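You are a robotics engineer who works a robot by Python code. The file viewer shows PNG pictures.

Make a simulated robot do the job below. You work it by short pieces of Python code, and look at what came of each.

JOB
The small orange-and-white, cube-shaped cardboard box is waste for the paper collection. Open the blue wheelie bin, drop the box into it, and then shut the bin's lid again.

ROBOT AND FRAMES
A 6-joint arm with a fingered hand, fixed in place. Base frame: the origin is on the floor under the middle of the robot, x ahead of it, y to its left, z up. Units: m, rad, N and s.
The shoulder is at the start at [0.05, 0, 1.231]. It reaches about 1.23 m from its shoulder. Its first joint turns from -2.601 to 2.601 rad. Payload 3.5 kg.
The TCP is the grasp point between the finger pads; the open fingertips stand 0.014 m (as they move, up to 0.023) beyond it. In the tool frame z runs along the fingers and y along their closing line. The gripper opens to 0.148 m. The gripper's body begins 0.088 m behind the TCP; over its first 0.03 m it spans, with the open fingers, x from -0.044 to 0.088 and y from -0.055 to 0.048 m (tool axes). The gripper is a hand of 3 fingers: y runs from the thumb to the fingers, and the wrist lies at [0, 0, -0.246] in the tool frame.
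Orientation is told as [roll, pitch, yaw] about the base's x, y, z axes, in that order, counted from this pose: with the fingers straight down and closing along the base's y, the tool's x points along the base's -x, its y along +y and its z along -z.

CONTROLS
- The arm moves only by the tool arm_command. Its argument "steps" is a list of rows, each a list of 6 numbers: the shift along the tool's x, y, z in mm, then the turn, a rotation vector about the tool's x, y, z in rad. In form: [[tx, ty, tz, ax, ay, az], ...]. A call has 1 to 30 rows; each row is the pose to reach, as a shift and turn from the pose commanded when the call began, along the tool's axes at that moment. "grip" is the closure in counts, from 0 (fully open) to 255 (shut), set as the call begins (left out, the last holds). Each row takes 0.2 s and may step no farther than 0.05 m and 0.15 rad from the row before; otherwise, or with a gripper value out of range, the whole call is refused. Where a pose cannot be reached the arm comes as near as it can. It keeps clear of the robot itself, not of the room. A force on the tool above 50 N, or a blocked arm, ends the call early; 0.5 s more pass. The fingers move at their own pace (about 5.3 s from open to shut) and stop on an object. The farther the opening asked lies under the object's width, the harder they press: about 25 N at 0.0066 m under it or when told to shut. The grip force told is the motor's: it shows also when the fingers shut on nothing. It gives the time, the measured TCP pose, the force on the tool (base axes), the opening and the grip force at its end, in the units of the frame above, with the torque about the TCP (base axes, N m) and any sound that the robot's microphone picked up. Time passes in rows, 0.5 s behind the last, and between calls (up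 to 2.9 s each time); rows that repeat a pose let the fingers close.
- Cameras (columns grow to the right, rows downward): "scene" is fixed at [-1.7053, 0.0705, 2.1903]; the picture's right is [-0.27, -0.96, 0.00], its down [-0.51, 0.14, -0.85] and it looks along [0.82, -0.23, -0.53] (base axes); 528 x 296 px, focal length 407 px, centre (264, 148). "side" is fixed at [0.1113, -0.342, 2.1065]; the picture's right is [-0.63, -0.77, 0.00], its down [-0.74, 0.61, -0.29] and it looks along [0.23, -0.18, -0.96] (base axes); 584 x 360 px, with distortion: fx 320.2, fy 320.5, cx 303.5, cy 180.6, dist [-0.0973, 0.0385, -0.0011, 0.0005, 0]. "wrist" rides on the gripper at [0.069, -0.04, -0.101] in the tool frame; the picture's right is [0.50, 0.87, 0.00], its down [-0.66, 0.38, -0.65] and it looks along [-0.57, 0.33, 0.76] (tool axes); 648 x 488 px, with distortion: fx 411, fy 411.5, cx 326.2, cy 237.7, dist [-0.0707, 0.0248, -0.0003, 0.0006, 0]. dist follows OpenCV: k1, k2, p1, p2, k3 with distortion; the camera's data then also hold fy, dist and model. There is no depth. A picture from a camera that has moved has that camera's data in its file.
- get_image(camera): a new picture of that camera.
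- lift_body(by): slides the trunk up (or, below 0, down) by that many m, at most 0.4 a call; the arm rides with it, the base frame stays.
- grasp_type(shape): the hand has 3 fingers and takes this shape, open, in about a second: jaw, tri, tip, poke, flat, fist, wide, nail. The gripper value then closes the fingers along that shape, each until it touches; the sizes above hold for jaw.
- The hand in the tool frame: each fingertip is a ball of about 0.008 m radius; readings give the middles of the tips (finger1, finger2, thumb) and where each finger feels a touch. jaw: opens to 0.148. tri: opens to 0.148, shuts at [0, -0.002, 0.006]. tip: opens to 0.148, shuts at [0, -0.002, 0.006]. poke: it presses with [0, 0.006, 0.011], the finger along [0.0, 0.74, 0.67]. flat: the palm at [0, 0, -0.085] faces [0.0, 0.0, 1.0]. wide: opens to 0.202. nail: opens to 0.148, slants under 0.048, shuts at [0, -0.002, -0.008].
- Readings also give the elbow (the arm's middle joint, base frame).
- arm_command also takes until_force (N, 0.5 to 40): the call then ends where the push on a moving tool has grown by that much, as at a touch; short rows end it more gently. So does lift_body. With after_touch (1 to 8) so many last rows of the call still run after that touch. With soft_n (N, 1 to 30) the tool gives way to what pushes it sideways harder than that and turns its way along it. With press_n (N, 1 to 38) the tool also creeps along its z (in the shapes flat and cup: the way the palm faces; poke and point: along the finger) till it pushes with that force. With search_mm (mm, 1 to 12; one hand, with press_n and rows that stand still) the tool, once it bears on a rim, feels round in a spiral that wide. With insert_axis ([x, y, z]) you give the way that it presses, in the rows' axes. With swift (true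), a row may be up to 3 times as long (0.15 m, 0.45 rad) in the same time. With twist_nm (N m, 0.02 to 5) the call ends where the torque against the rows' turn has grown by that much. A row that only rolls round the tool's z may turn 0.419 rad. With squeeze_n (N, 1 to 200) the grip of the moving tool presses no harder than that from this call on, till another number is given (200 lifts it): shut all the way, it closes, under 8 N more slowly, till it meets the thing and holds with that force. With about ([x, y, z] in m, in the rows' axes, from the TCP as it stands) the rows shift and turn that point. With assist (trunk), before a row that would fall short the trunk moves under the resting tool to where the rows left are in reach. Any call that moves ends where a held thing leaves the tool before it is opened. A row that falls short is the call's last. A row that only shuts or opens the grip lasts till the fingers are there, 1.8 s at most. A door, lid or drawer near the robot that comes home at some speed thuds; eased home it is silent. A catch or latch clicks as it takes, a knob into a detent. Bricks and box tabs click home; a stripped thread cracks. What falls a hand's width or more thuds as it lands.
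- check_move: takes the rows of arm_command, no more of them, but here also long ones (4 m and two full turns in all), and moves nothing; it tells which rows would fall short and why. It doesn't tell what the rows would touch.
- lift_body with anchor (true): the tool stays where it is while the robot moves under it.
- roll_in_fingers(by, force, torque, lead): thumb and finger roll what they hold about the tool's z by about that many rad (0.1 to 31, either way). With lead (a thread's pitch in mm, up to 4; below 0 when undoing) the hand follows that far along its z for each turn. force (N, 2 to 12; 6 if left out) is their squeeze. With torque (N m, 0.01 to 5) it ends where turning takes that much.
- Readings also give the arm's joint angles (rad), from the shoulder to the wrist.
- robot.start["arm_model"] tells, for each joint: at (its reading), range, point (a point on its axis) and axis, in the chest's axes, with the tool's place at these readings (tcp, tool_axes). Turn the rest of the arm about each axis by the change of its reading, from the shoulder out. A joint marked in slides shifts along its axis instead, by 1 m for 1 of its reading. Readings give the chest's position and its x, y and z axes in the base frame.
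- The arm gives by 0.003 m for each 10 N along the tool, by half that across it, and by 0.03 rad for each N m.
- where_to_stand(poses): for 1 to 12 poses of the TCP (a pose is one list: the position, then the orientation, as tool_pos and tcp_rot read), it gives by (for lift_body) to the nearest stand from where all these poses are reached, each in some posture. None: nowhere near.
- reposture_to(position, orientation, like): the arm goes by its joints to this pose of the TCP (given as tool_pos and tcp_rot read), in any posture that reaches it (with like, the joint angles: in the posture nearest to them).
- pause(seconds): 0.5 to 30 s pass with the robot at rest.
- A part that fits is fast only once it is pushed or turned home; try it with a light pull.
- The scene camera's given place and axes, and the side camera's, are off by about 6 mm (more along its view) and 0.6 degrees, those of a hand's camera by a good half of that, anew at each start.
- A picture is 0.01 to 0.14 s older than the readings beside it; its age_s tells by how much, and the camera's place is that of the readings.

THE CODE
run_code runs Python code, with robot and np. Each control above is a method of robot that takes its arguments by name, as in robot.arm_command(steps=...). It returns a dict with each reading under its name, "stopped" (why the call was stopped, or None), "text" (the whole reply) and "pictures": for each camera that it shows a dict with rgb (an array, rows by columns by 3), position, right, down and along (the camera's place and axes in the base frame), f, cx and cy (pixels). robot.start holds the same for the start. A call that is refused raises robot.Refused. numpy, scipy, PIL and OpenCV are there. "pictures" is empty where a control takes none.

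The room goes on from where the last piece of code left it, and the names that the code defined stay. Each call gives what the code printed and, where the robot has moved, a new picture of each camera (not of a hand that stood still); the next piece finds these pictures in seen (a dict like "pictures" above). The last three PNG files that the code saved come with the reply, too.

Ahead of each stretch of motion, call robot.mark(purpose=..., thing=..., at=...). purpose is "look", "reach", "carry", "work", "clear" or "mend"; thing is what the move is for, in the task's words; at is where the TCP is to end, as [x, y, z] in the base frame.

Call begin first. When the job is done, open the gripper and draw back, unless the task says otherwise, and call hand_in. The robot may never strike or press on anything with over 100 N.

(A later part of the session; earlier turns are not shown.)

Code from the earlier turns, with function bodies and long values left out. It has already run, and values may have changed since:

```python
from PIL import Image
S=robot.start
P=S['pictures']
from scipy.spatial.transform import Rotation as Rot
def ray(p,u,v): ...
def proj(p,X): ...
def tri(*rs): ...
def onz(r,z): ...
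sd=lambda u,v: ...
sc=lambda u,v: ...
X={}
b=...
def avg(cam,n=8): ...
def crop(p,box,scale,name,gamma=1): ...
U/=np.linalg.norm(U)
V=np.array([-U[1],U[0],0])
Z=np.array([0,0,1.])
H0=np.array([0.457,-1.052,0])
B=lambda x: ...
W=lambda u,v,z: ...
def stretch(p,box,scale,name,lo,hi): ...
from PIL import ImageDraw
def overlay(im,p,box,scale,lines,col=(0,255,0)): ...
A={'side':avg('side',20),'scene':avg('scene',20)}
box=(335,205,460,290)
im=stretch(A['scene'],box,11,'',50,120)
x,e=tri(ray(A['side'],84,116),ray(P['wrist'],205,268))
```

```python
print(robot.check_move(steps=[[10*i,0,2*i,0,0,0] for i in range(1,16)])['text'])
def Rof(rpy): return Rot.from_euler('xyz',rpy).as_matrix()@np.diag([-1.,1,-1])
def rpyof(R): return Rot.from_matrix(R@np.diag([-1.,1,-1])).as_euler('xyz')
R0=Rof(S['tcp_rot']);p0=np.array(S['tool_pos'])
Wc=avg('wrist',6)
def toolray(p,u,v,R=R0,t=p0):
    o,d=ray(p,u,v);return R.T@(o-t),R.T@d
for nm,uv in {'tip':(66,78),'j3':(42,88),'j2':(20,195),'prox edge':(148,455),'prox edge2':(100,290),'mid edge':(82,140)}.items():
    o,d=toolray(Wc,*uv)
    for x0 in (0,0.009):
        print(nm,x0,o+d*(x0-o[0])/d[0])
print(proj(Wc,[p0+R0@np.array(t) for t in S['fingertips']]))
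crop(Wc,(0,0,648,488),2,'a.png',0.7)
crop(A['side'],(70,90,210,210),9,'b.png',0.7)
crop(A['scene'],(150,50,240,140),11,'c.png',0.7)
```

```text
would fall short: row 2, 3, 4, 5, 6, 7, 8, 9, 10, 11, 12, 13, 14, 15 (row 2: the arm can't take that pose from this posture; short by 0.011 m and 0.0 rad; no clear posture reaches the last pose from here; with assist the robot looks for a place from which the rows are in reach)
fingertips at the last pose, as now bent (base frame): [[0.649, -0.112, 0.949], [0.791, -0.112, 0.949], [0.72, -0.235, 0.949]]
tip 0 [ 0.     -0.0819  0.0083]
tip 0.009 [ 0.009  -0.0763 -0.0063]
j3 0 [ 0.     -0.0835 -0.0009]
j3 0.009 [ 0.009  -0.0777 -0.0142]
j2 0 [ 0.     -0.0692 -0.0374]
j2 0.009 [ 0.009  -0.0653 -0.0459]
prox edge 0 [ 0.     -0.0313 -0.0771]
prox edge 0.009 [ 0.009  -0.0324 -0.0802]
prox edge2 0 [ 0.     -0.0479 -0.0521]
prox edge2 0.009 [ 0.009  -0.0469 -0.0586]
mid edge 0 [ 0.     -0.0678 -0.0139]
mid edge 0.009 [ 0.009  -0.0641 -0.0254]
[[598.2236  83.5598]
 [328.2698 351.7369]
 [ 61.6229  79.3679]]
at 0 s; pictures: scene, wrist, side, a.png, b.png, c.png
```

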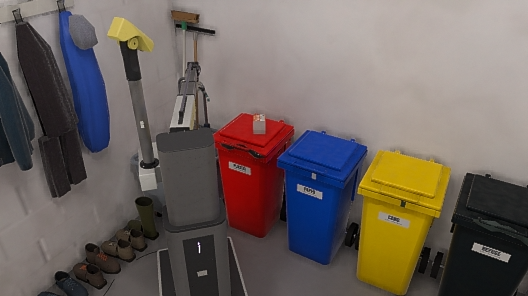

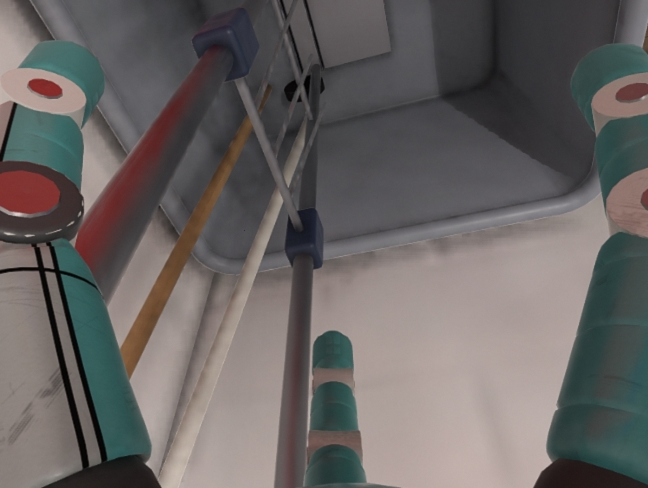

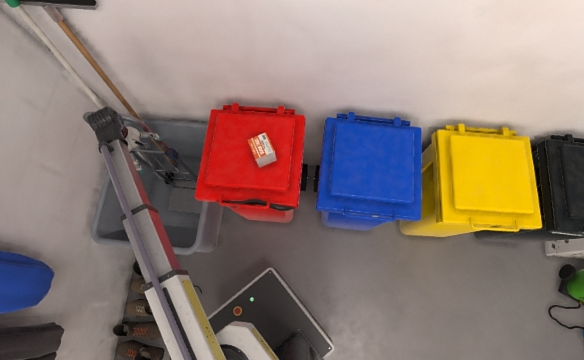

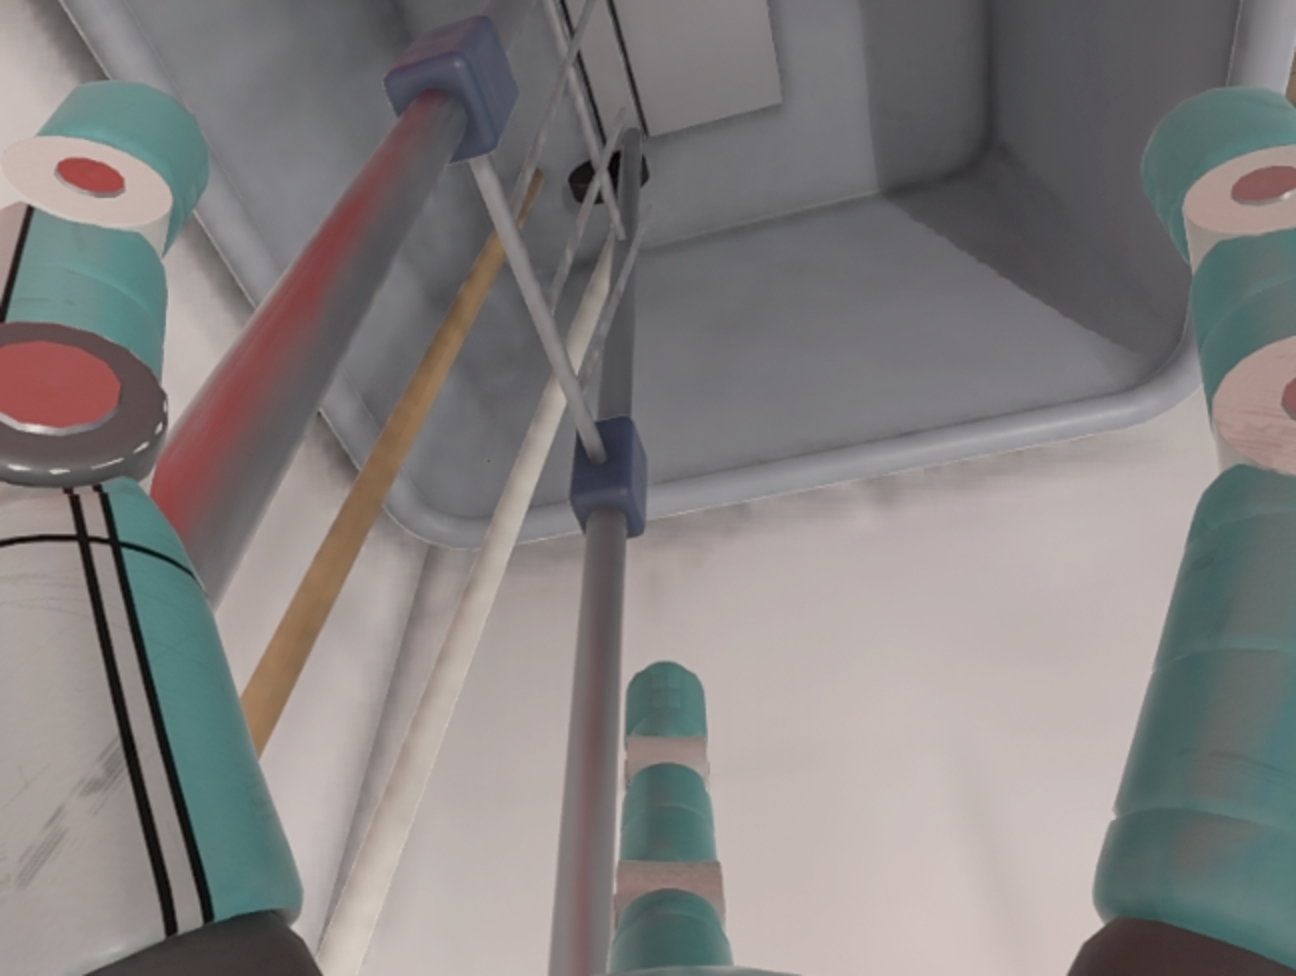

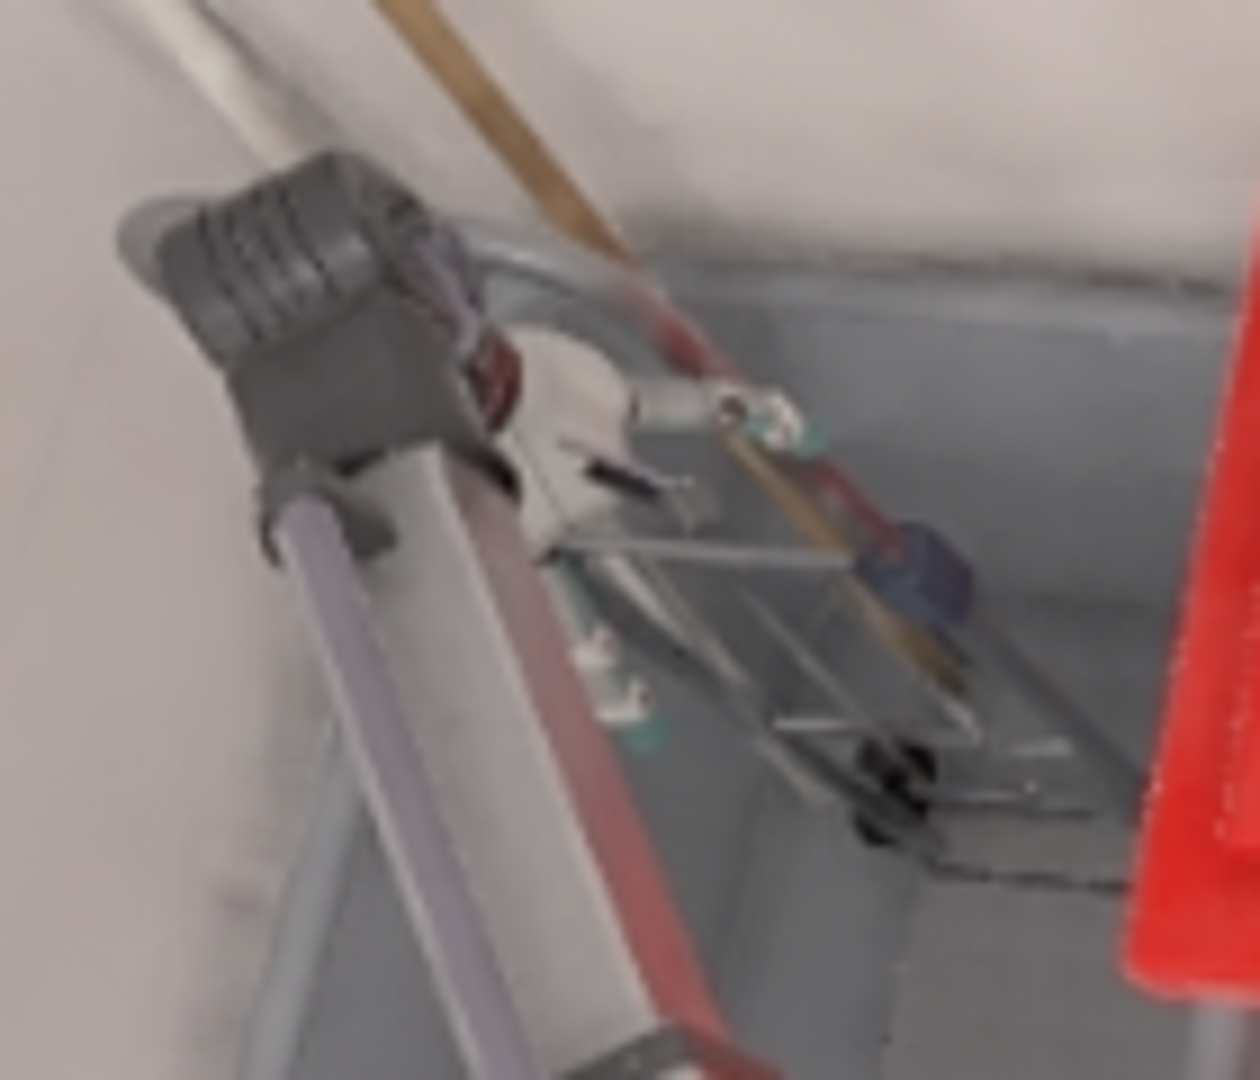

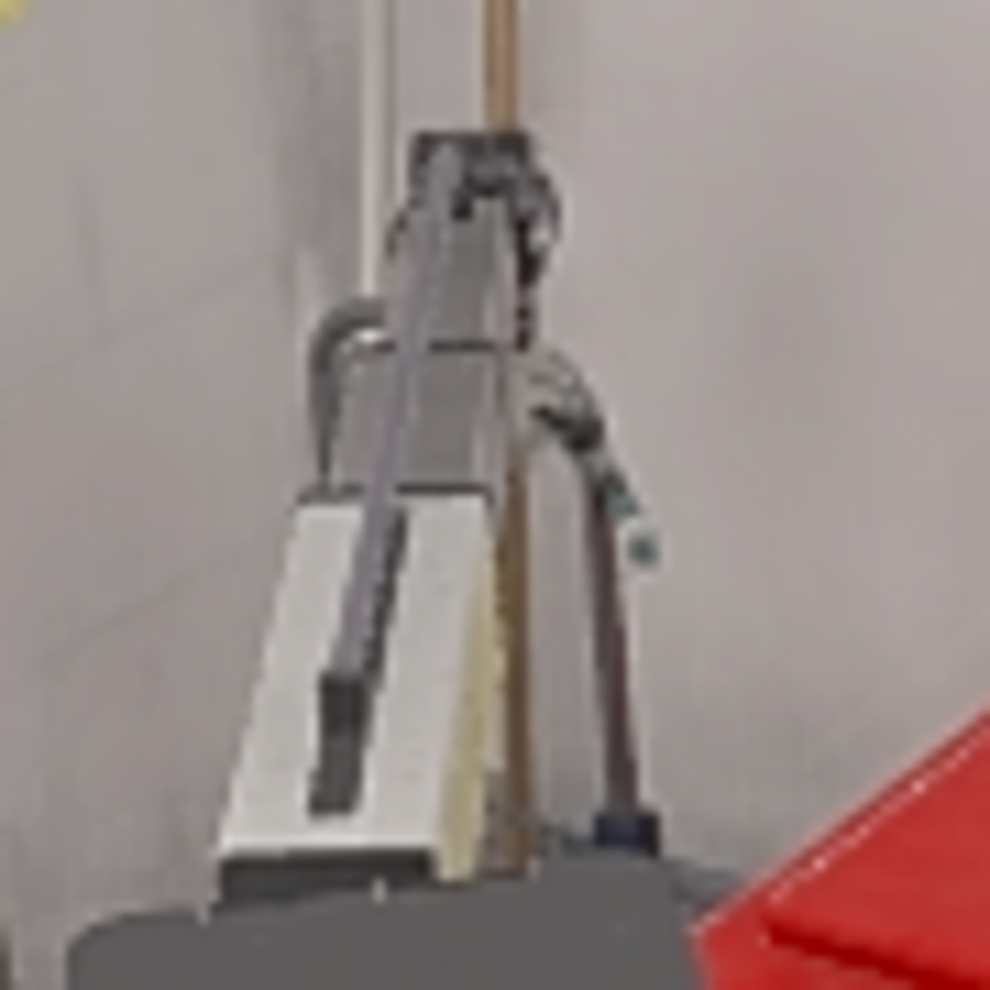

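```python
LW=0.2457;SH=np.array([0.05,0,0]);d2r=np.pi/180
def rv(a,t): return Rot.from_rotvec(np.array(a,float)*t).as_matrix()
am=S['arm_model']
def fkR(q1,q5,q6,q7):
    R=np.eye(3)
    for i,q in zip((0,4,5,6),(q1,q5,q6,q7)):
        a=np.array(am['axis'][i]);R=R@rv(a/np.linalg.norm(a),q-am['at'][i])
    return R@np.array(am['tool_axes']).T
Rz0=fkR(0,0,0,0)
def ik(w,R):
    d=w-SH;q1=-np.arctan2(d[1],d[0]);rad=np.hypot(d[0],d[1])
    M=rv(Z,q1)@R@Rz0.T
    a,b,c=Rot.from_matrix(M).as_euler('XYX')
    return np.array([q1,rad,a,-b,c])
def fk(q,zw):
    return SH+np.array([q[1]*np.cos(q[0]),-q[1]*np.sin(q[0]),zw]),fkR(q[0],q[2],q[3],q[4])
def hand(pitch,head=0,top=30):
    # tool z along heading (deg from U toward V) and pitch; 'top' = tool angle (deg) that points up
    h=np.cos(head*d2r)*U+np.sin(head*d2r)*V
    z=np.cos(pitch*d2r)*h+np.sin(pitch*d2r)*Z;up=-np.sin(pitch*d2r)*h+np.cos(pitch*d2r)*Z
    return np.array([up,np.cross(z,up),z]).T@rv(Z,-top*d2r)
w0=p0-LW*R0[:,2]
print(ik(w0,R0))
for top in (30,150,-90):
    print(top)
    for u,pt in ((-0.8,-20),(-0.73,-20),(-0.65,10),(-0.51,37),(-0.35,50),(-0.17,60)):
        print(u,pt,ik(W(u,0.04,0.9),hand(pt,0,top)))
Rc=np.array(am['tool_axes']).T;Rc=Rot.from_matrix(Rc).as_matrix();wc=np.array([0.8695,-0.1526,1.2312])
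def rows_of(path,w=None,R=None):
    w=wc if w is None else w;R=Rc if R is None else R
    return [list(R.T@(a-w)*1000)+list(Rot.from_matrix(R.T@b).as_rotvec()) for a,b in path]
def steps(path):
    pp=[(wc,Rc)]+list(path)
    return (max(np.linalg.norm((a[0]+LW*a[1][:,2])-(b[0]+LW*b[1][:,2])) for a,b in zip(pp,pp[1:])),max(np.linalg.norm(a[0]-b[0]) for a,b in zip(pp,pp[1:])),max(Rot.from_matrix(a[1].T@b[1]).magnitude() for a,b in zip(pp,pp[1:])))
ss=lambda t:(lambda x:x*x*(3-2*x))(np.clip(t,0,1))
def trap(t,a=0.2):
    t=float(np.clip(t,0,1));vm=1/(1-a)
    return vm*t*t/(2*a) if t<a else (1-vm*(1-t)**2/(2*a) if t>1-a else vm*(t-a/2))
qa=ik(wc,Rc);qb=ik(W(-0.80,0.04,wc[2]),hand(-20,0,30));print(qa,qb)
path=[]
for i in range(1,31):
    t=i/30;s=np.array([trap((t-0.1)/0.9),trap(t/0.6),trap((t-0.2)/0.8),trap((t-0.2)/0.8),trap((t-0.07)/0.93)])
    path.append(fk(qa+(qb-qa)*s,wc[2]))
print(steps(path))
try: print(robot.check_move(steps=rows_of(path),about=[0,0,-LW])['text'])
except Exception as e: print('ERR',e)
TIPS=np.array([[0.071,0.041,0.006],[-0.071,0.041,0.006],[0,-0.082,0.006]])
for w,R in path[::3]: print([B(w+R@(t+[0,0,LW])).round(2) for t in TIPS])
```

```text
[ 0.1838  0.8334  0.0011 -1.5698 -1.7535]
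30
-0.8 -20 [ 1.8391  0.4695  1.172  -1.0786 -0.327 ]
-0.73 -20 [ 1.7198  0.5084  1.1428 -0.9693 -0.2709]
-0.65 10 [ 1.6056  0.5602  1.8093 -0.8246 -0.6871]
-0.51 37 [ 1.4523  0.6645  2.4603 -0.8861 -1.186 ]
-0.35 50 [ 1.3294  0.7972  2.7378 -0.9844 -1.4367]
-0.17 60 [ 1.2335  0.9565  2.9013 -1.1008 -1.5983]
150
-0.8 -20 [ 1.8391  0.4695  1.1723 -1.0784 -2.4215]
-0.73 -20 [ 1.7198  0.5084  1.1431 -0.9691 -2.3655]
-0.65 10 [ 1.6056  0.5602  1.8097 -0.8245 -2.7818]
-0.51 37 [ 1.4523  0.6645  2.4607 -0.8862  3.0026]
-0.35 50 [ 1.3294  0.7972  2.7381 -0.9846  2.7519]
-0.17 60 [ 1.2335  0.9565  2.9015 -1.101   2.5904]
-90
-0.8 -20 [ 1.8391  0.4695  1.1723 -1.0787  1.7673]
-0.73 -20 [ 1.7198  0.5084  1.1431 -0.9694  1.8233]
-0.65 10 [ 1.6056  0.5602  1.8096 -0.8248  1.4071]
-0.51 37 [ 1.4523  0.6645  2.4604 -0.8864  0.9084]
-0.35 50 [ 1.3294  0.7972  2.7377 -0.9847  0.6577]
-0.17 60 [ 1.2335  0.9565  2.9012 -1.1011  0.4961]
[ 0.1841  0.8336  0.0001 -1.5702 -1.7548] [ 1.8391  0.4695  1.172  -1.0786 -0.327 ]
(np.float64(0.04765241155736685), np.float64(0.05613316675474131), 0.16230632775765436)
would fall short: row 26 (row 26: joint 2, 6 at its end (1 is at the shoulder); short by 0.249 m and 3.403 rad; another posture of the arm reaches the last pose; with assist the robot looks for a place from which the rows are in reach)
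fingertips at the last pose, as now bent (base frame): [[0.111, -0.642, 1.222], [0.031, -0.661, 1.107], [0.132, -0.562, 1.107]]
[array([-0.44,  0.9 ,  0.98]), array([-0.34,  1.  ,  0.98]), array([-0.3 ,  0.86,  0.98])]
[array([-0.48,  0.87,  0.98]), array([-0.37,  0.97,  0.98]), array([-0.34,  0.83,  0.98])]
[array([-0.5 ,  0.78,  0.98]), array([-0.38,  0.85,  0.98]), array([-0.38,  0.71,  0.98])]
[array([-0.51,  0.68,  0.98]), array([-0.37,  0.7 ,  0.99]), array([-0.42,  0.57,  0.97])]
[array([-0.52,  0.6 ,  1.  ]), array([-0.38,  0.56,  1.  ]), array([-0.48,  0.47,  0.97])]
[array([-0.52,  0.53,  1.04]), array([-0.41,  0.44,  1.02]), array([-0.54,  0.41,  0.97])]
[array([-0.48,  0.44,  1.08]), array([-0.42,  0.31,  1.05]), array([-0.55,  0.35,  0.99])]
[array([-0.46,  0.31,  1.13]), array([-0.45,  0.18,  1.07]), array([-0.55,  0.28,  1.02])]
[array([-0.48,  0.16,  1.18]), array([-0.51,  0.06,  1.09]), array([-0.56,  0.19,  1.06])]
[array([-0.52,  0.06,  1.22]), array([-0.57, -0.02,  1.1 ]), array([-0.57,  0.12,  1.1 ])]
at 0 s; pictures: scene, wrist, side
```

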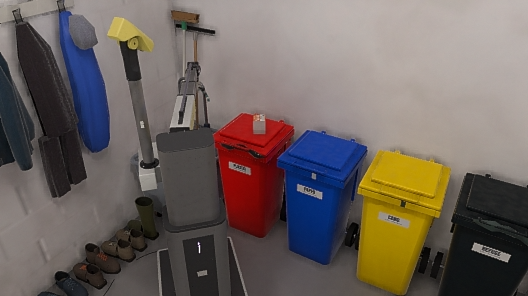

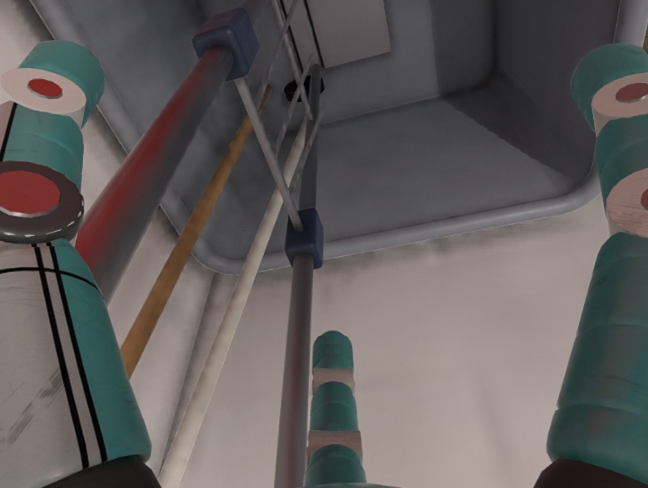

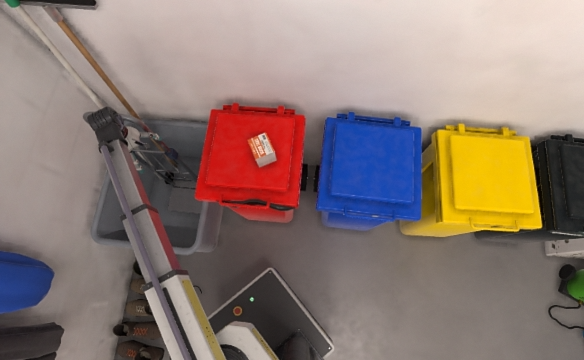

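```python
def rows_of(path):
    out=[];prev=np.zeros(3)
    for a,b in path:
        r=Rot.from_matrix(Rc.T@b).as_rotvec();n=np.linalg.norm(r)
        if n>1e-6:
            r2=r*(1-2*np.pi/n)
            if np.linalg.norm(r2-prev)<np.linalg.norm(r-prev): r=r2
        prev=r;out.append([float(x) for x in list(Rc.T@(a-wc)*1000)+list(r)])
    return out
def resample(f,ds=0.045,da=0.135,ramp=0.15,nmin=3):
    ts=np.linspace(0,1,301);pp=[f(t) for t in ts];c=[0]
    for a,b in zip(pp,pp[1:]):
        c.append(c[-1]+1e-9+max(np.linalg.norm((a[0]+LW*a[1][:,2])-(b[0]+LW*b[1][:,2]))/ds,np.linalg.norm(a[0]-b[0])/ds,Rot.from_matrix(a[1].T@b[1]).magnitude()/da))
    n=max(nmin,int(np.ceil(c[-1]/(1-ramp))))
    return [f(np.interp(trap(i/n,ramp)*c[-1],c,ts)) for i in range(1,n+1)]
def meas(r):
    R=Rof(r['tcp_rot']);return np.array(r['tool_pos'])-LW*R[:,2],R
def go(path,quiet=False,**kw):
    global wc,Rc,last
    rows=rows_of(path)
    t=robot.check_move(steps=rows,about=[0,0,-LW])['text']
    if 'fall short' in t.split('\n')[0] and not t.startswith('no'): raise RuntimeError(t)
    last=robot.arm_command(steps=rows,about=[0,0,-LW],**kw)
    if last['stopped'] is None: wc,Rc=path[-1]
    else: wc,Rc=meas(last)
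    w,R=meas(last)
    if not quiet: print(last['text']);print('err',w-wc,Rot.from_matrix(R@Rc.T).as_rotvec())
    return last
def lift(by,**kw):
    global wc,last
    last=robot.lift_body(by=by,**kw)
    wc=wc+Z*by if last['stopped'] is None else np.array([wc[0],wc[1],meas(last)[0][2]])
    w,R=meas(last);print(last['text']);print('err',w-wc,Rot.from_matrix(R@Rc.T).as_rotvec())
    return last
tcp=lambda p:[float(x) for x in p[0]+LW*p[1][:,2]]
def f(t):
    s=np.array([trap((t-0.1)/0.9),trap(t/0.6),trap((t-0.2)/0.8),trap((t-0.2)/0.8),trap((t-0.04)/0.96)])
    return fk(qa+(qb-qa)*s,wc[2])
path=resample(f,0.048,0.143,0.08);print(len(path),steps(path))
print(robot.check_move(steps=rows_of(path[:30]),about=[0,0,-LW])['text'])
robot.mark(purpose='reach',thing="blue wheelie bin's lid",at=tcp((W(-0.735,0.04,0.81),hand(-20))))
if len(path)<=30: go(path)
else:
    go(path[:16]);mid=last['pictures'];go(path[16:])
```

```text
29 (np.float64(0.04689772404056402), np.float64(0.04707085074228601), 0.14023173156890847)
every row is in reach
fingertips at the last pose, as now bent (base frame): [[0.111, -0.642, 1.222], [0.031, -0.661, 1.107], [0.132, -0.562, 1.107]]
time_s: 1.5
tool_pos: [0.721, -0.2022, 0.9851]
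tcp_rot: [0.012, -0.009, -0.298]
wrist_force: [0.0, -0.1, -0.6]
torque: [0.0, -0.01, -0.01]
opening: 0.1479
grip_force: 0.1
shape: jaw
fingertips: [[0.0708, 0.0413, 0.0056], [-0.0709, 0.0413, 0.006], [0.0005, -0.082, 0.0059]]
joint angles: [0.297, 0.0, 0.115, 0.143, 0.012, -1.562, -1.571]
elbow: [0.6243, -0.1735, 1.2297]
out of reach, approached as far as the arm can: row 5 (row 5: the arm can't take that pose from this posture; short by 0.011 m and 0.035 rad)
joints allow a turn about the tool's z of: [4.538, -1.396]
trunk travel left (down, up): [-0.746, 0.224]
chest position: [0.001, 0.0001, 1.2318]
chest axes: [[1.0, 0.0, -0.0002], [0.0, 1.0, -0.0002], [0.0002, 0.0002, 1.0]]
err [ 0.7925  0.2484 -0.0004] [-1.2479  1.2793  2.5471]
at 2 s; pictures: scene, wrist, side
```

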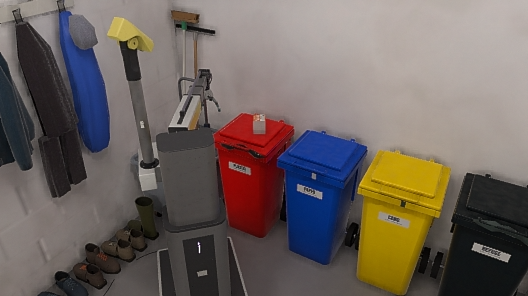

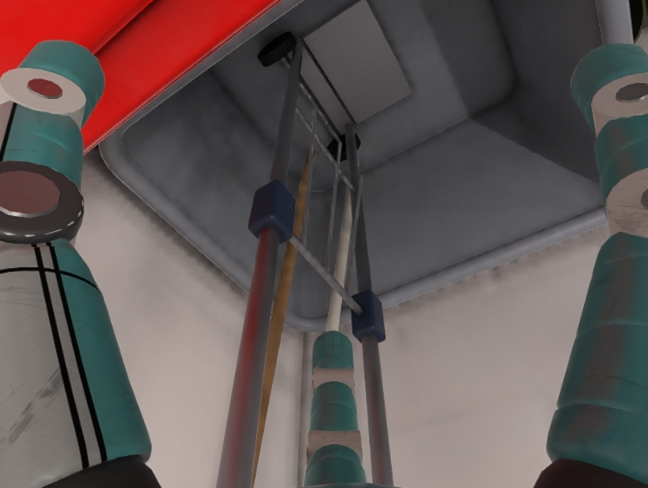

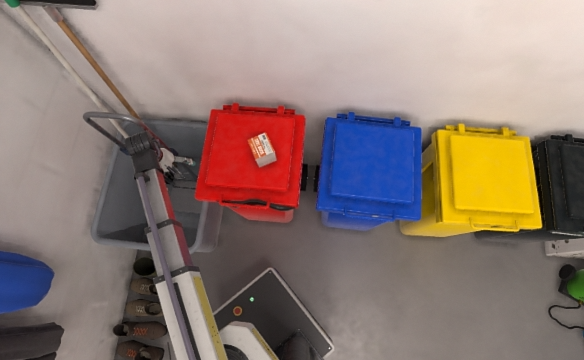

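```python
print(path[3][0],path[4][0],meas(last)[0], rpyof(path[3][1]), rpyof(path[4][1]))
wc,Rc=meas(last)
print(robot.check_move(steps=[[0,0,0,0,0,0]])['text'])
print([ (wc+Rc@(np.array(t)+[0,0,LW])) for t in last['fingertips']])
for dz in (-4,-3,-2,-1.5,-1,-0.5,0,0.5,1,1.5,2,3,4):
    print(dz,robot.check_move(steps=rows_of([(wc+np.array([-0.02,0,dz/1000]),Rc)]),about=[0,0,-LW])['text'].split('\n')[0][:130])
print(last.keys())
```

```text
[ 0.7467 -0.185   1.2312] [ 0.7106 -0.2151  1.2312] [ 0.718  -0.2044  1.2308] [ 0.0005 -0.0008 -0.213 ] [ 0.0108 -0.0049 -0.3298]
every row is in reach
fingertips at the last pose, as now bent (base frame): [[0.666, -0.146, 0.982], [0.801, -0.188, 0.983], [0.697, -0.285, 0.981]]
[array([ 0.6655, -0.1419,  0.9794]), array([ 0.801 , -0.1835,  0.9802]), array([ 0.6965, -0.2804,  0.9782])]
-4 would fall short: row 1 (row 1: the arm can't take that pose from this posture; short by 0.01 m and 0.0 rad; another posture of th
-3 every row is in reach
-2 every row is in reach
-1.5 every row is in reach
-1 every row is in reach
-0.5 every row is in reach
0 every row is in reach
0.5 every row is in reach
1 every row is in reach
1.5 would fall short: row 1 (row 1: the arm can't take that pose from this posture; short by 0.01 m and 0.0 rad; no clear posture reac
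2 would fall short: row 1 (row 1: the arm can't take that pose from this posture; short by 0.01 m and 0.0 rad; no clear posture reac
3 would fall short: row 1 (row 1: the arm can't take that pose from this posture; short by 0.011 m and 0.0 rad; no clear posture rea
4 would fall short: row 1 (row 1: the arm can't take that pose from this posture; short by 0.016 m and 0.0 rad; no clear posture rea
dict_keys(['stopped', 'text', 'time_s', 'tool_pos', 'tcp_rot', 'wrist_force', 'torque', 'opening', 'grip_force', 'shape', 'fingertips', 'joint angles', 'elbow', 'out of reach, approached as far as the arm can', "joints allow a turn about the tool's z of", 'trunk travel left (down, up)', 'chest position', 'chest axes', 'pictures'])
at 2 s; pictures: scene, wrist, side
```

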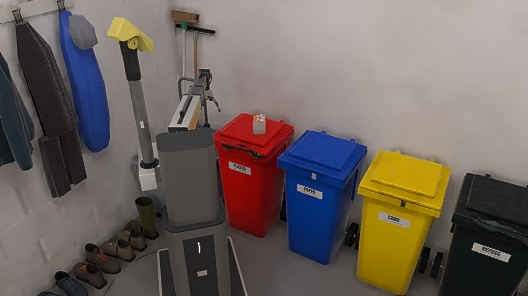

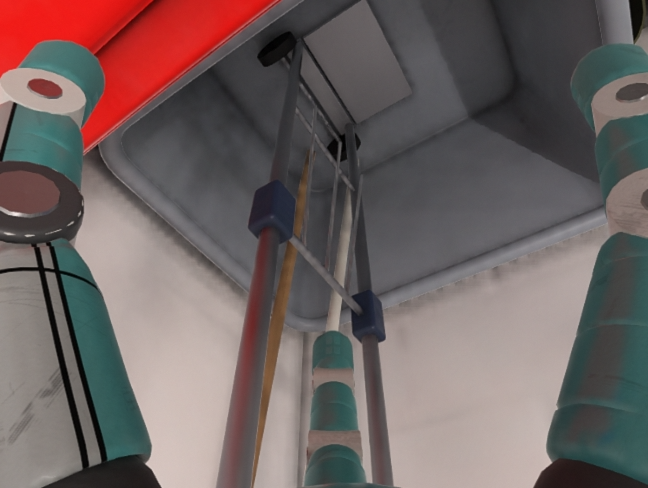

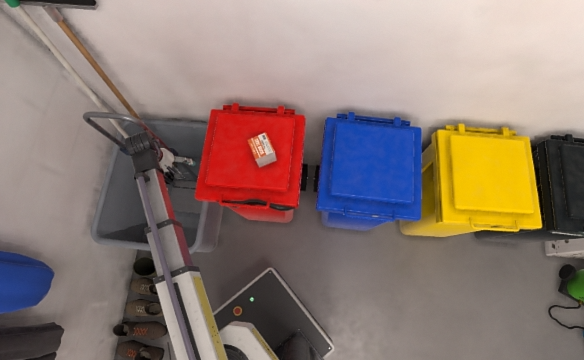

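```python
import re,ast
rng=np.random.default_rng(0)
def cm_tips(row):
    t=robot.check_move(steps=[row])['text']
    return np.array(ast.literal_eval(re.search(r'base frame\): (\[\[.*\]\])',t).group(1)))
def sync():
    global wc,Rc
    Aa=[];Bb=[]
    for i in range(14):
        s=rng.normal(size=3);s=s/np.linalg.norm(s)*1.0
        Aa.append(s+np.mean(last['fingertips'],0)+[0,0,LW]);Bb.append(cm_tips([float(x) for x in s*1000]+[0,0,0]).mean(0))
    Aa=np.array(Aa);Bb=np.array(Bb)
    Rc=Rot.align_vectors(Bb-Bb.mean(0),Aa-Aa.mean(0))[0].as_matrix();wc=Bb.mean(0)-Rc@Aa.mean(0)
def okp(path): return robot.check_move(steps=rows_of(path),about=[0,0,-LW])['text'].startswith('every')
def band(path):
    return [dz for dz in np.arange(-5,5.1,0.5) if okp([(w+Z*dz/1000,R) for w,R in path])]
sync();print(wc,rpyof(Rc))
g=robot.get_image(camera='wrist');print(g['text'],g['pictures']['wrist']['position'],last['pictures']['wrist']['position'])
b=band([(wc+np.array([-0.02,0,0]),Rc)]);zw=wc[2]+np.mean(b)/1000;print(b,zw)
OOR='out of reach, approached as far as the arm can'
def go(path,quiet=False,**kw):
    global wc,Rc,last
    rows=rows_of(path)
    t=robot.check_move(steps=rows,about=[0,0,-LW])['text']
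    if not t.startswith('every'): raise RuntimeError(t)
    last=robot.arm_command(steps=rows,about=[0,0,-LW],**kw)
    sync();w,R=meas(last)
    if not quiet: print(last['text']);print('cmd-plan',wc-path[-1][0],'meas-cmd',w-wc,Rot.from_matrix(R@Rc.T).as_rotvec())
    return last['stopped'] is None and OOR not in last
def lift(by,**kw):
    global last,zw
    last=robot.lift_body(by=float(by),**kw);sync();zw=last['chest position'][2]+0.0003
    w,R=meas(last);print(last['text']);print('wc',wc,'meas-cmd',w-wc,Rot.from_matrix(R@Rc.T).as_rotvec())
    return last['stopped'] is None
qa=ik(wc,Rc)
def f(t):
    s=np.array([t,1-(1-min(t/0.6,1))**2,t,t,t])
    return fk(qa+(qb-qa)*s,zw)
path=resample(f,0.048,0.145,0.2);print(len(path),steps(path));print(band(path[:30]))
```

```text
[ 0.7197 -0.2082  1.2334] [ 0.0079 -0.004  -0.3006]
Traceback (most recent call last):
  File "code10", line 19, in <module>
    g=robot.get_image(camera='wrist');print(g['text'],g['pictures']['wrist']['position'],last['pictures']['wrist']['position'])
                                                                                         ~~~~~~~~~~~~~~~~^^^^^^^^^
KeyError: 'wrist'
at 2 s; pictures: scene, wrist, side
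```

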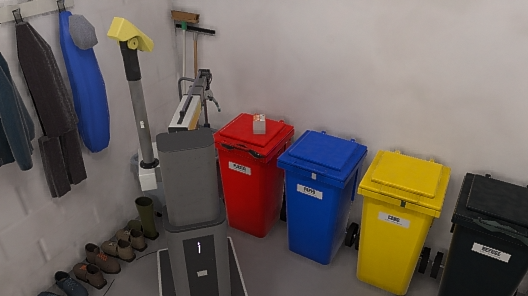

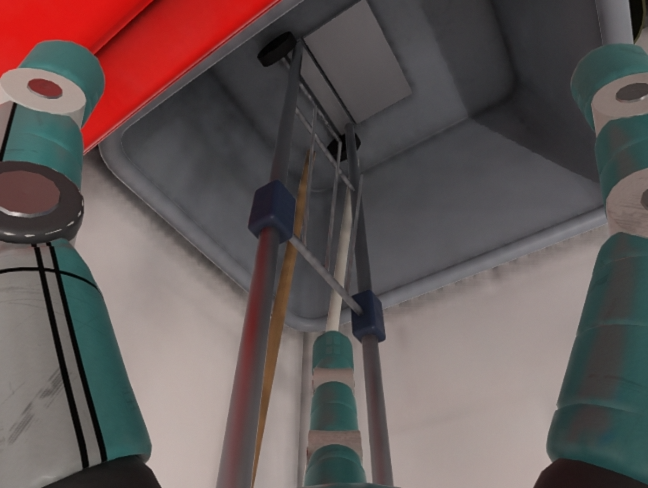

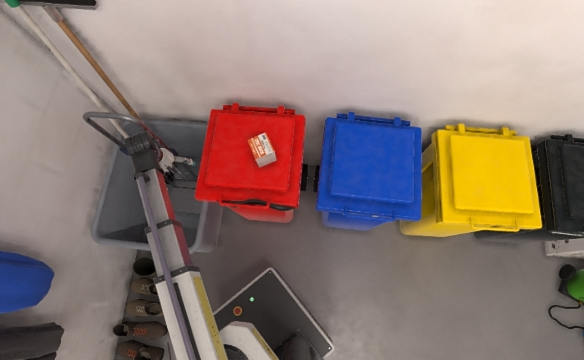

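```python
print(g['text'],g['pictures']['wrist']['position'], wc+Rc@np.array([0.069,-0.04,-0.101+LW]))
b=band([(wc+np.array([-0.02,0,0]),Rc)]);zw=wc[2]+np.mean(b)/1000;print(b,zw)
OOR='out of reach, approached as far as the arm can'
def go(path,quiet=False,**kw):
    global wc,Rc,last
    rows=rows_of(path)
    t=robot.check_move(steps=rows,about=[0,0,-LW])['text']
    if not t.startswith('every'): raise RuntimeError(t)
    last=robot.arm_command(steps=rows,about=[0,0,-LW],**kw)
    sync();w,R=meas(last)
    if not quiet: print(last['text']);print('cmd-plan',wc-path[-1][0],'meas-cmd',w-wc,Rot.from_matrix(R@Rc.T).as_rotvec())
    return last['stopped'] is None and OOR not in last
def lift(by,**kw):
    global last,zw
    last=robot.lift_body(by=float(by),**kw);sync();zw=last['chest position'][2]+0.0003
    w,R=meas(last);print(last['text']);print('wc',wc,'meas-cmd',w-wc,Rot.from_matrix(R@Rc.T).as_rotvec())
    return last['stopped'] is None
qa=ik(wc,Rc)
def f(t):
    s=np.array([t,1-(1-min(t/0.6,1))**2,t,t,t])
    return fk(qa+(qb-qa)*s,zw)
path=resample(f,0.048,0.145,0.2);print(len(path),steps(path));print(np.array(band(path[:30])))
```

```text
taken [ 0.6421 -0.2204  1.0852] [ 0.6429 -0.225   1.0881]
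[np.float64(-3.5), np.float64(-3.0), np.float64(-2.5), np.float64(-2.0), np.float64(-1.5), np.float64(-1.0), np.float64(-0.5), np.float64(0.0), np.float64(0.5), np.float64(1.0)] 1.2321394520196227
28 (np.float64(0.04106441860651395), np.float64(0.04776787247833491), 0.14430996507511387)
[-2.  -1.5]
at 2 s; pictures: scene, wrist, side
```

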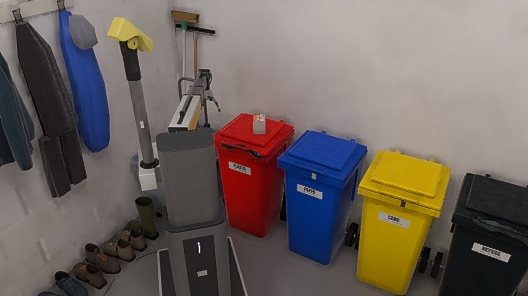

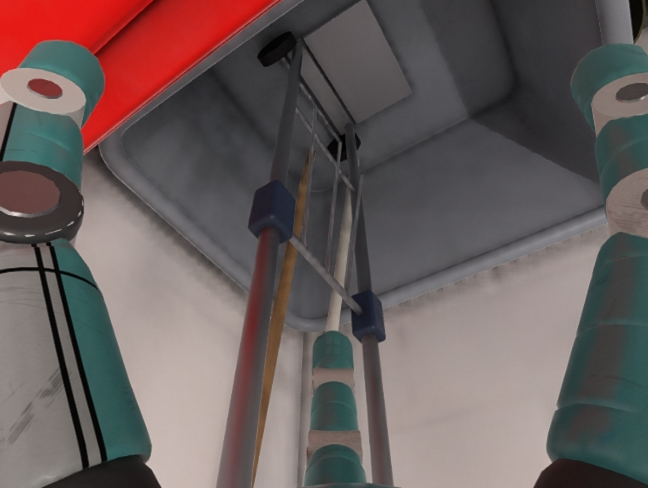

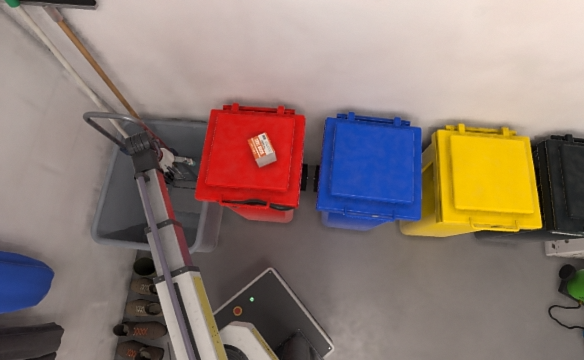

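```python
def centre(path,n=None):
    n=len(path)
    ok=[dz for dz in np.arange(-8,8.1,0.5) if okp([(w+Z*dz/1000*(i+1)/n,R) for i,(w,R) in enumerate(path)])]
    return (min(ok),max(ok)) if ok else None
wz=np.array([wc[0],wc[1],zw])
for k in (4,8,12,16,20,24,28): print(k,path[k-1][0],centre(path[:k]))
def jp(dq,n=6): return [fk(qa+np.array(dq)*(i+1)/n,zw) for i in range(n)]
for dq in ([0,-0.2,0,0,0],[0,0.25,0,0,0],[0.7,0,0,0,0],[1.4,0,0,0,0],[0,0,0.7,0,0],[0,0,1.4,0,0],[0,0,0,0.7,0],[0,0,0,1.3,0],[0,0,0,0,1.4]): print(dq,centre(jp(dq,10)))
```

```text
4 [ 0.664  -0.2476  1.2321] (np.float64(-3.0), np.float64(1.5))
8 [ 0.5065 -0.3335  1.2321] (np.float64(-2.5), np.float64(1.5))
12 [ 0.3539 -0.3922  1.2321] (np.float64(-3.5), np.float64(1.5))
16 [ 0.2244 -0.4363  1.2321] (np.float64(-5.0), np.float64(-1.5))
20 [ 0.0971 -0.4672  1.2321] (np.float64(-5.5), np.float64(-2.0))
24 [-0.0277 -0.4631  1.2321] (np.float64(-6.5), np.float64(-2.0))
28 [-0.0745 -0.4527  1.2321] (np.float64(-6.0), np.float64(-2.5))
[0, -0.2, 0, 0, 0] (np.float64(-3.0), np.float64(1.5))
[0, 0.25, 0, 0, 0] (np.float64(-3.0), np.float64(1.5))
[0.7, 0, 0, 0, 0] (np.float64(-2.5), np.float64(1.5))
[1.4, 0, 0, 0, 0] (np.float64(-4.5), np.float64(-4.0))
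[0, 0, 0.7, 0, 0] (np.float64(-4.0), np.float64(2.0))
[0, 0, 1.4, 0, 0] (np.float64(-4.5), np.float64(3.0))
[0, 0, 0, 0.7, 0] (np.float64(-4.0), np.float64(2.0))
[0, 0, 0, 1.3, 0] (np.float64(-4.5), np.float64(3.0))
[0, 0, 0, 0, 1.4] (np.float64(-3.5), np.float64(1.0))
at 2 s; pictures: scene, wrist, side
```

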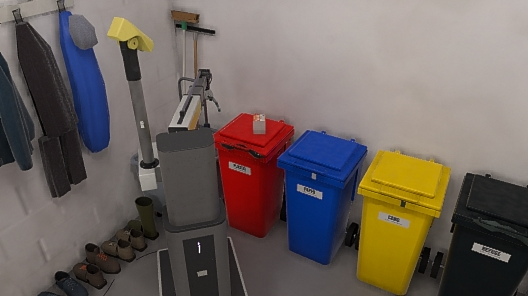

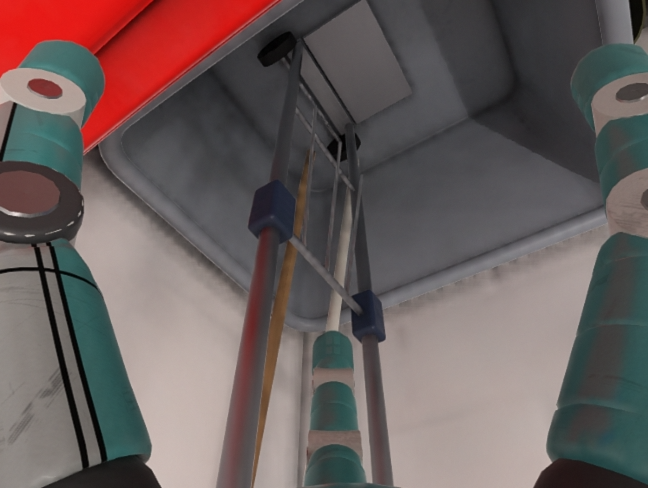

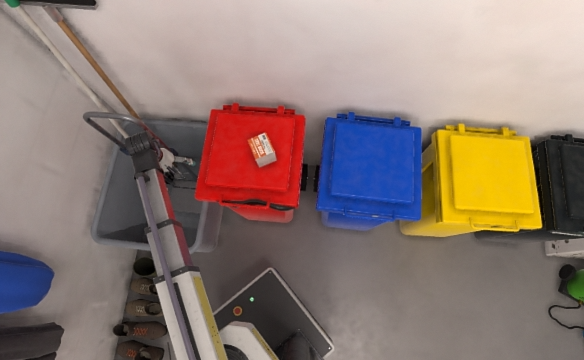

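```python
import time
def trace(path,verbose=True):
    out=[];dz0=0;res=[]
    for w,R in path:
        ok=[dz for dz in np.arange(dz0-5,dz0+5.1,0.5) if okp(out+[(w+Z*dz/1000,R)])]
        if not ok: print('none at',len(out)+1,robot.check_move(steps=rows_of(out+[(w+Z*dz0/1000,R)]),about=[0,0,-LW])['text']);break
        dz0=(min(ok)+max(ok))/2;out.append((w+Z*dz0/1000,R));res.append((round(float(ik(w,R)[0]),2),float(min(ok)),float(max(ok))))
    if verbose: print(res)
    return out
t0=time.time();trace(jp([1.7,0,0,0,0],17));print(time.time()-t0)
p2=trace(path)
```

```text
[(0.4, -3.0, 1.5), (0.5, -2.75, 1.75), (0.6, -2.0, 2.5), (0.7, -3.25, 1.25), (0.8, -3.0, 1.5), (0.9, -3.25, 1.25), (1.0, -6.0, -1.5), (1.1, -6.75, -2.25), (1.2, -6.0, -1.5), (1.3, -4.25, 0.25), (1.4, -5.0, -1.0), (1.5, -5.5, -1.0), (1.6, -6.75, -2.25), (1.7, -4.0, 0.5), (1.8, -6.25, -1.75), (1.9, -5.5, -1.0), (2.0, -3.75, -0.25)]
45.12139415740967
[(0.31, -2.0, 2.5), (0.32, -2.75, 1.75), (0.35, -2.5, 2.0), (0.38, -2.75, 1.75), (0.43, -2.0, 2.5), (0.49, -2.25, 2.75), (0.56, -2.25, 2.25), (0.63, -3.0, 1.5), (0.7, -2.75, 2.25), (0.77, -3.25, 1.75), (0.84, -3.25, 1.75), (0.91, -3.75, 1.25), (0.98, -4.75, 0.75), (1.05, -6.0, -0.5), (1.12, -5.75, 0.25), (1.19, -7.25, -1.25), (1.26, -6.75, -0.75), (1.33, -6.75, -0.75), (1.4, -6.75, -0.25), (1.47, -5.5, 1.5), (1.54, -7.0, -0.5), (1.61, -6.25, 0.75), (1.68, -6.75, 0.25), (1.74, -6.75, 0.25), (1.78, -7.75, -0.75), (1.81, -7.75, -0.25), (1.83, -7.0, 0.5), (1.84, -6.25, 1.25)]
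at 2 s; pictures: scene, wrist, side
```

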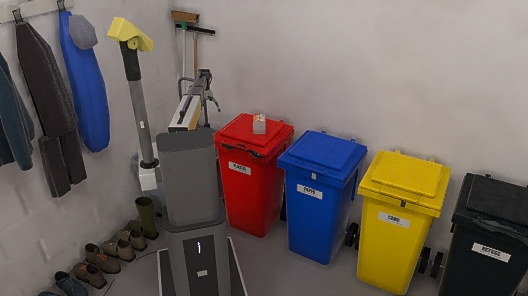

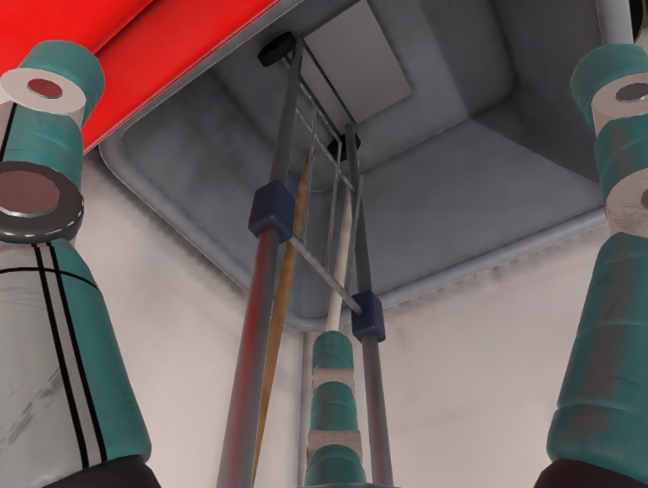

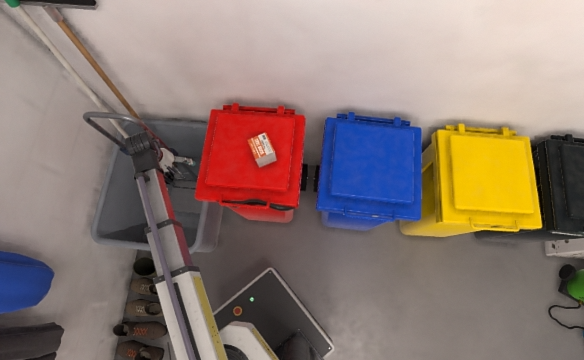

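```python
go(p2)
```

```text
time_s: 5.8
tool_pos: [0.339, -0.4954, 1.0658]
tcp_rot: [0.764, 0.376, -2.15]
wrist_force: [0.7, 0.3, 0.2]
torque: [0.01, -0.02, 0.02]
opening: 0.1479
grip_force: 0.1
shape: jaw
fingertips: [[0.0708, 0.0413, 0.0056], [-0.0709, 0.0413, 0.006], [0.0005, -0.082, 0.0059]]
joint angles: [1.333, 0.0, 0.003, 0.026, 0.782, -1.243, -0.74]
elbow: [0.1388, -0.3608, 1.2316]
out of reach, approached as far as the arm can: row 19 (row 19: joint 2 at its end (1 is at the shoulder); short by 0.035 m and 0.14 rad)
joints allow a turn about the tool's z of: [3.665, -2.269]
trunk travel left (down, up): [-0.746, 0.224]
chest position: [0.0006, -0.0001, 1.2318]
chest axes: [[1.0, 0.0, 0.0001], [0.0, 1.0, 0.0], [-0.0001, 0.0, 1.0]]
cmd-plan [ 0.2356 -0.0038  0.0044] meas-cmd [-0.     -0.0004 -0.0032] [-0.0001  0.0004 -0.0027]
at 6 s; pictures: scene, wrist, side
```

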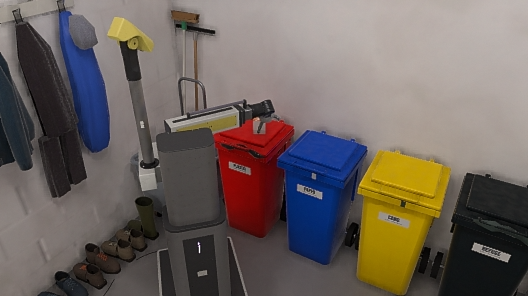

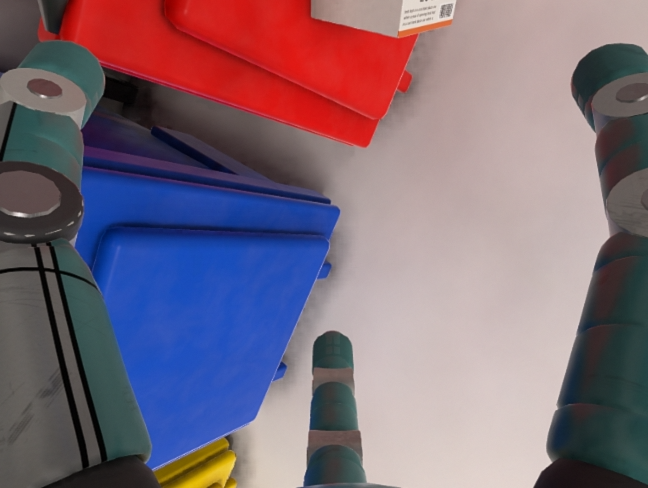

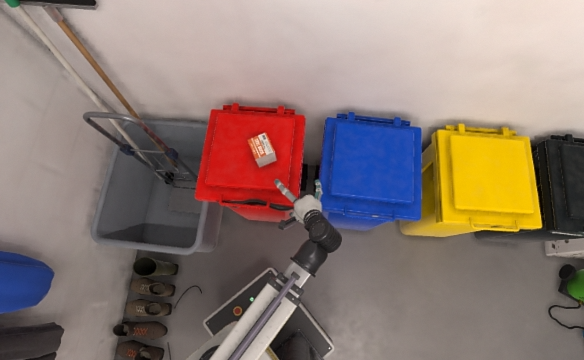

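```python
mid=dict(seen)
print(wc,meas(last)[0],p2[17][0],p2[18][0])
print(Rot.from_matrix(Rc@p2[17][1].T).as_rotvec())
def ok_plain(dw):
    return robot.check_move(steps=[[float(x) for x in Rc.T@dw*1000]+[0,0,0]])['text'].startswith('every')
def bandp(dw):
    ok=[dz for dz in np.arange(-10,8.1,0.5) if ok_plain(dw+Z*dz/1000)]
    return (float(min(ok)),float(max(ok))) if ok else None
for d in (0,0.002,0.005,0.01,0.02,0.04,0.08,0.16): print(d,bandp(U*d),bandp(-V*d),bandp(np.array([1.,0,0])*d))
```

```text
[ 0.1611 -0.4565  1.234 ] [ 0.1611 -0.4569  1.2308] [ 0.1619 -0.456   1.2284] [ 0.1298 -0.4627  1.2286]
[0.0012 0.0045 0.0001]
0 (-4.5, 2.0) (-4.5, 2.0) (-4.5, 2.0)
0.002 (-4.5, 2.0) (-4.5, 2.0) (-4.5, 2.0)
0.005 (-4.5, 2.0) (-4.5, 2.0) (-4.5, 2.0)
0.01 (-4.5, 2.0) (-4.5, 2.0) (-4.5, 2.0)
0.02 (-4.5, 1.5) (-4.5, 1.5) (-4.5, 1.5)
0.04 (-5.0, 1.5) (-5.0, 1.5) (-5.0, 1.5)
0.08 (-5.5, 0.5) (-6.0, 0.5) (-6.0, 0.5)
0.16 (-5.5, 1.0) (-5.5, 1.0) (-5.5, 1.0)
at 6 s; pictures: scene, wrist, side
```

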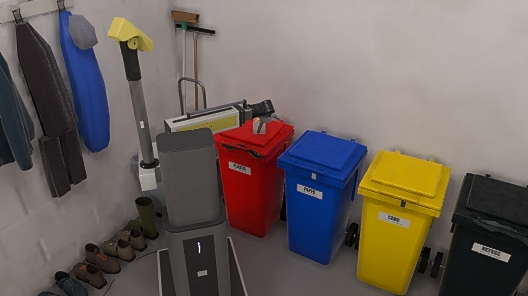

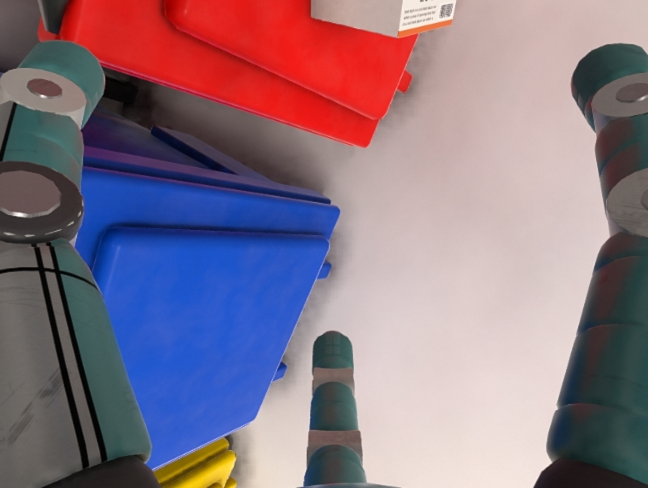

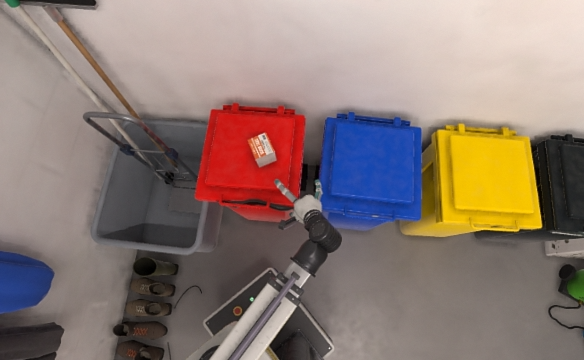

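```python
qa=ik(wc,Rc);print(qa)
zw=1.2319
pp=[(np.array([wc[0],wc[1],zw])+np.array([1.,0,0])*0.0699*(i+1),Rc) for i in range(10)]
trace(pp)
pp=[(np.array([wc[0],wc[1],zw])+np.array([1.,0,0])*0.035*(i+1),Rc) for i in range(16)]
trace(pp)
print(robot.check_move(steps=rows_of([(wc+Z*0.01,Rc)]))['text'])
```

```text
[ 1.3321  0.4699  0.7825 -1.2431 -0.7389]
[(1.19, -3.5, 3.0), (1.07, -3.25, 2.75), (0.96, -2.25, 3.75), (0.86, -3.75, 2.75), (0.78, -3.5, 2.5), (0.71, -4.0, 2.0), (0.65, -6.0, 0.0), (0.6, -7.5, -1.5), (0.55, -7.0, -0.5), (0.51, -5.25, 1.25)]
[(1.26, -2.5, 3.5), (1.19, -3.5, 3.0), (1.13, -2.75, 3.25), (1.07, -3.25, 2.75), (1.01, -2.25, 4.25), (0.96, -2.5, 4.0), (0.91, -2.75, 3.25), (0.86, -3.75, 2.75), (0.82, -3.0, 3.0), (0.78, -3.5, 2.5), (0.74, -3.5, 2.5), (0.71, -4.0, 2.0), (0.68, -5.0, 1.0), (0.65, -6.5, 0.0), (0.62, -6.25, 0.25), (0.6, -7.5, -1.5)]
would fall short: row 1 (row 1: joint 2 at its end (1 is at the shoulder); short by 0.011 m and 0.0 rad; no clear posture reaches the last pose from here; with assist the robot looks for a place from which the rows are in reach)
fingertips at the last pose, as now bent (base frame): [[0.399, -0.465, 1.128], [0.327, -0.576, 1.076], [0.305, -0.446, 1.022]]
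at 6 s; pictures: scene, wrist, side
```

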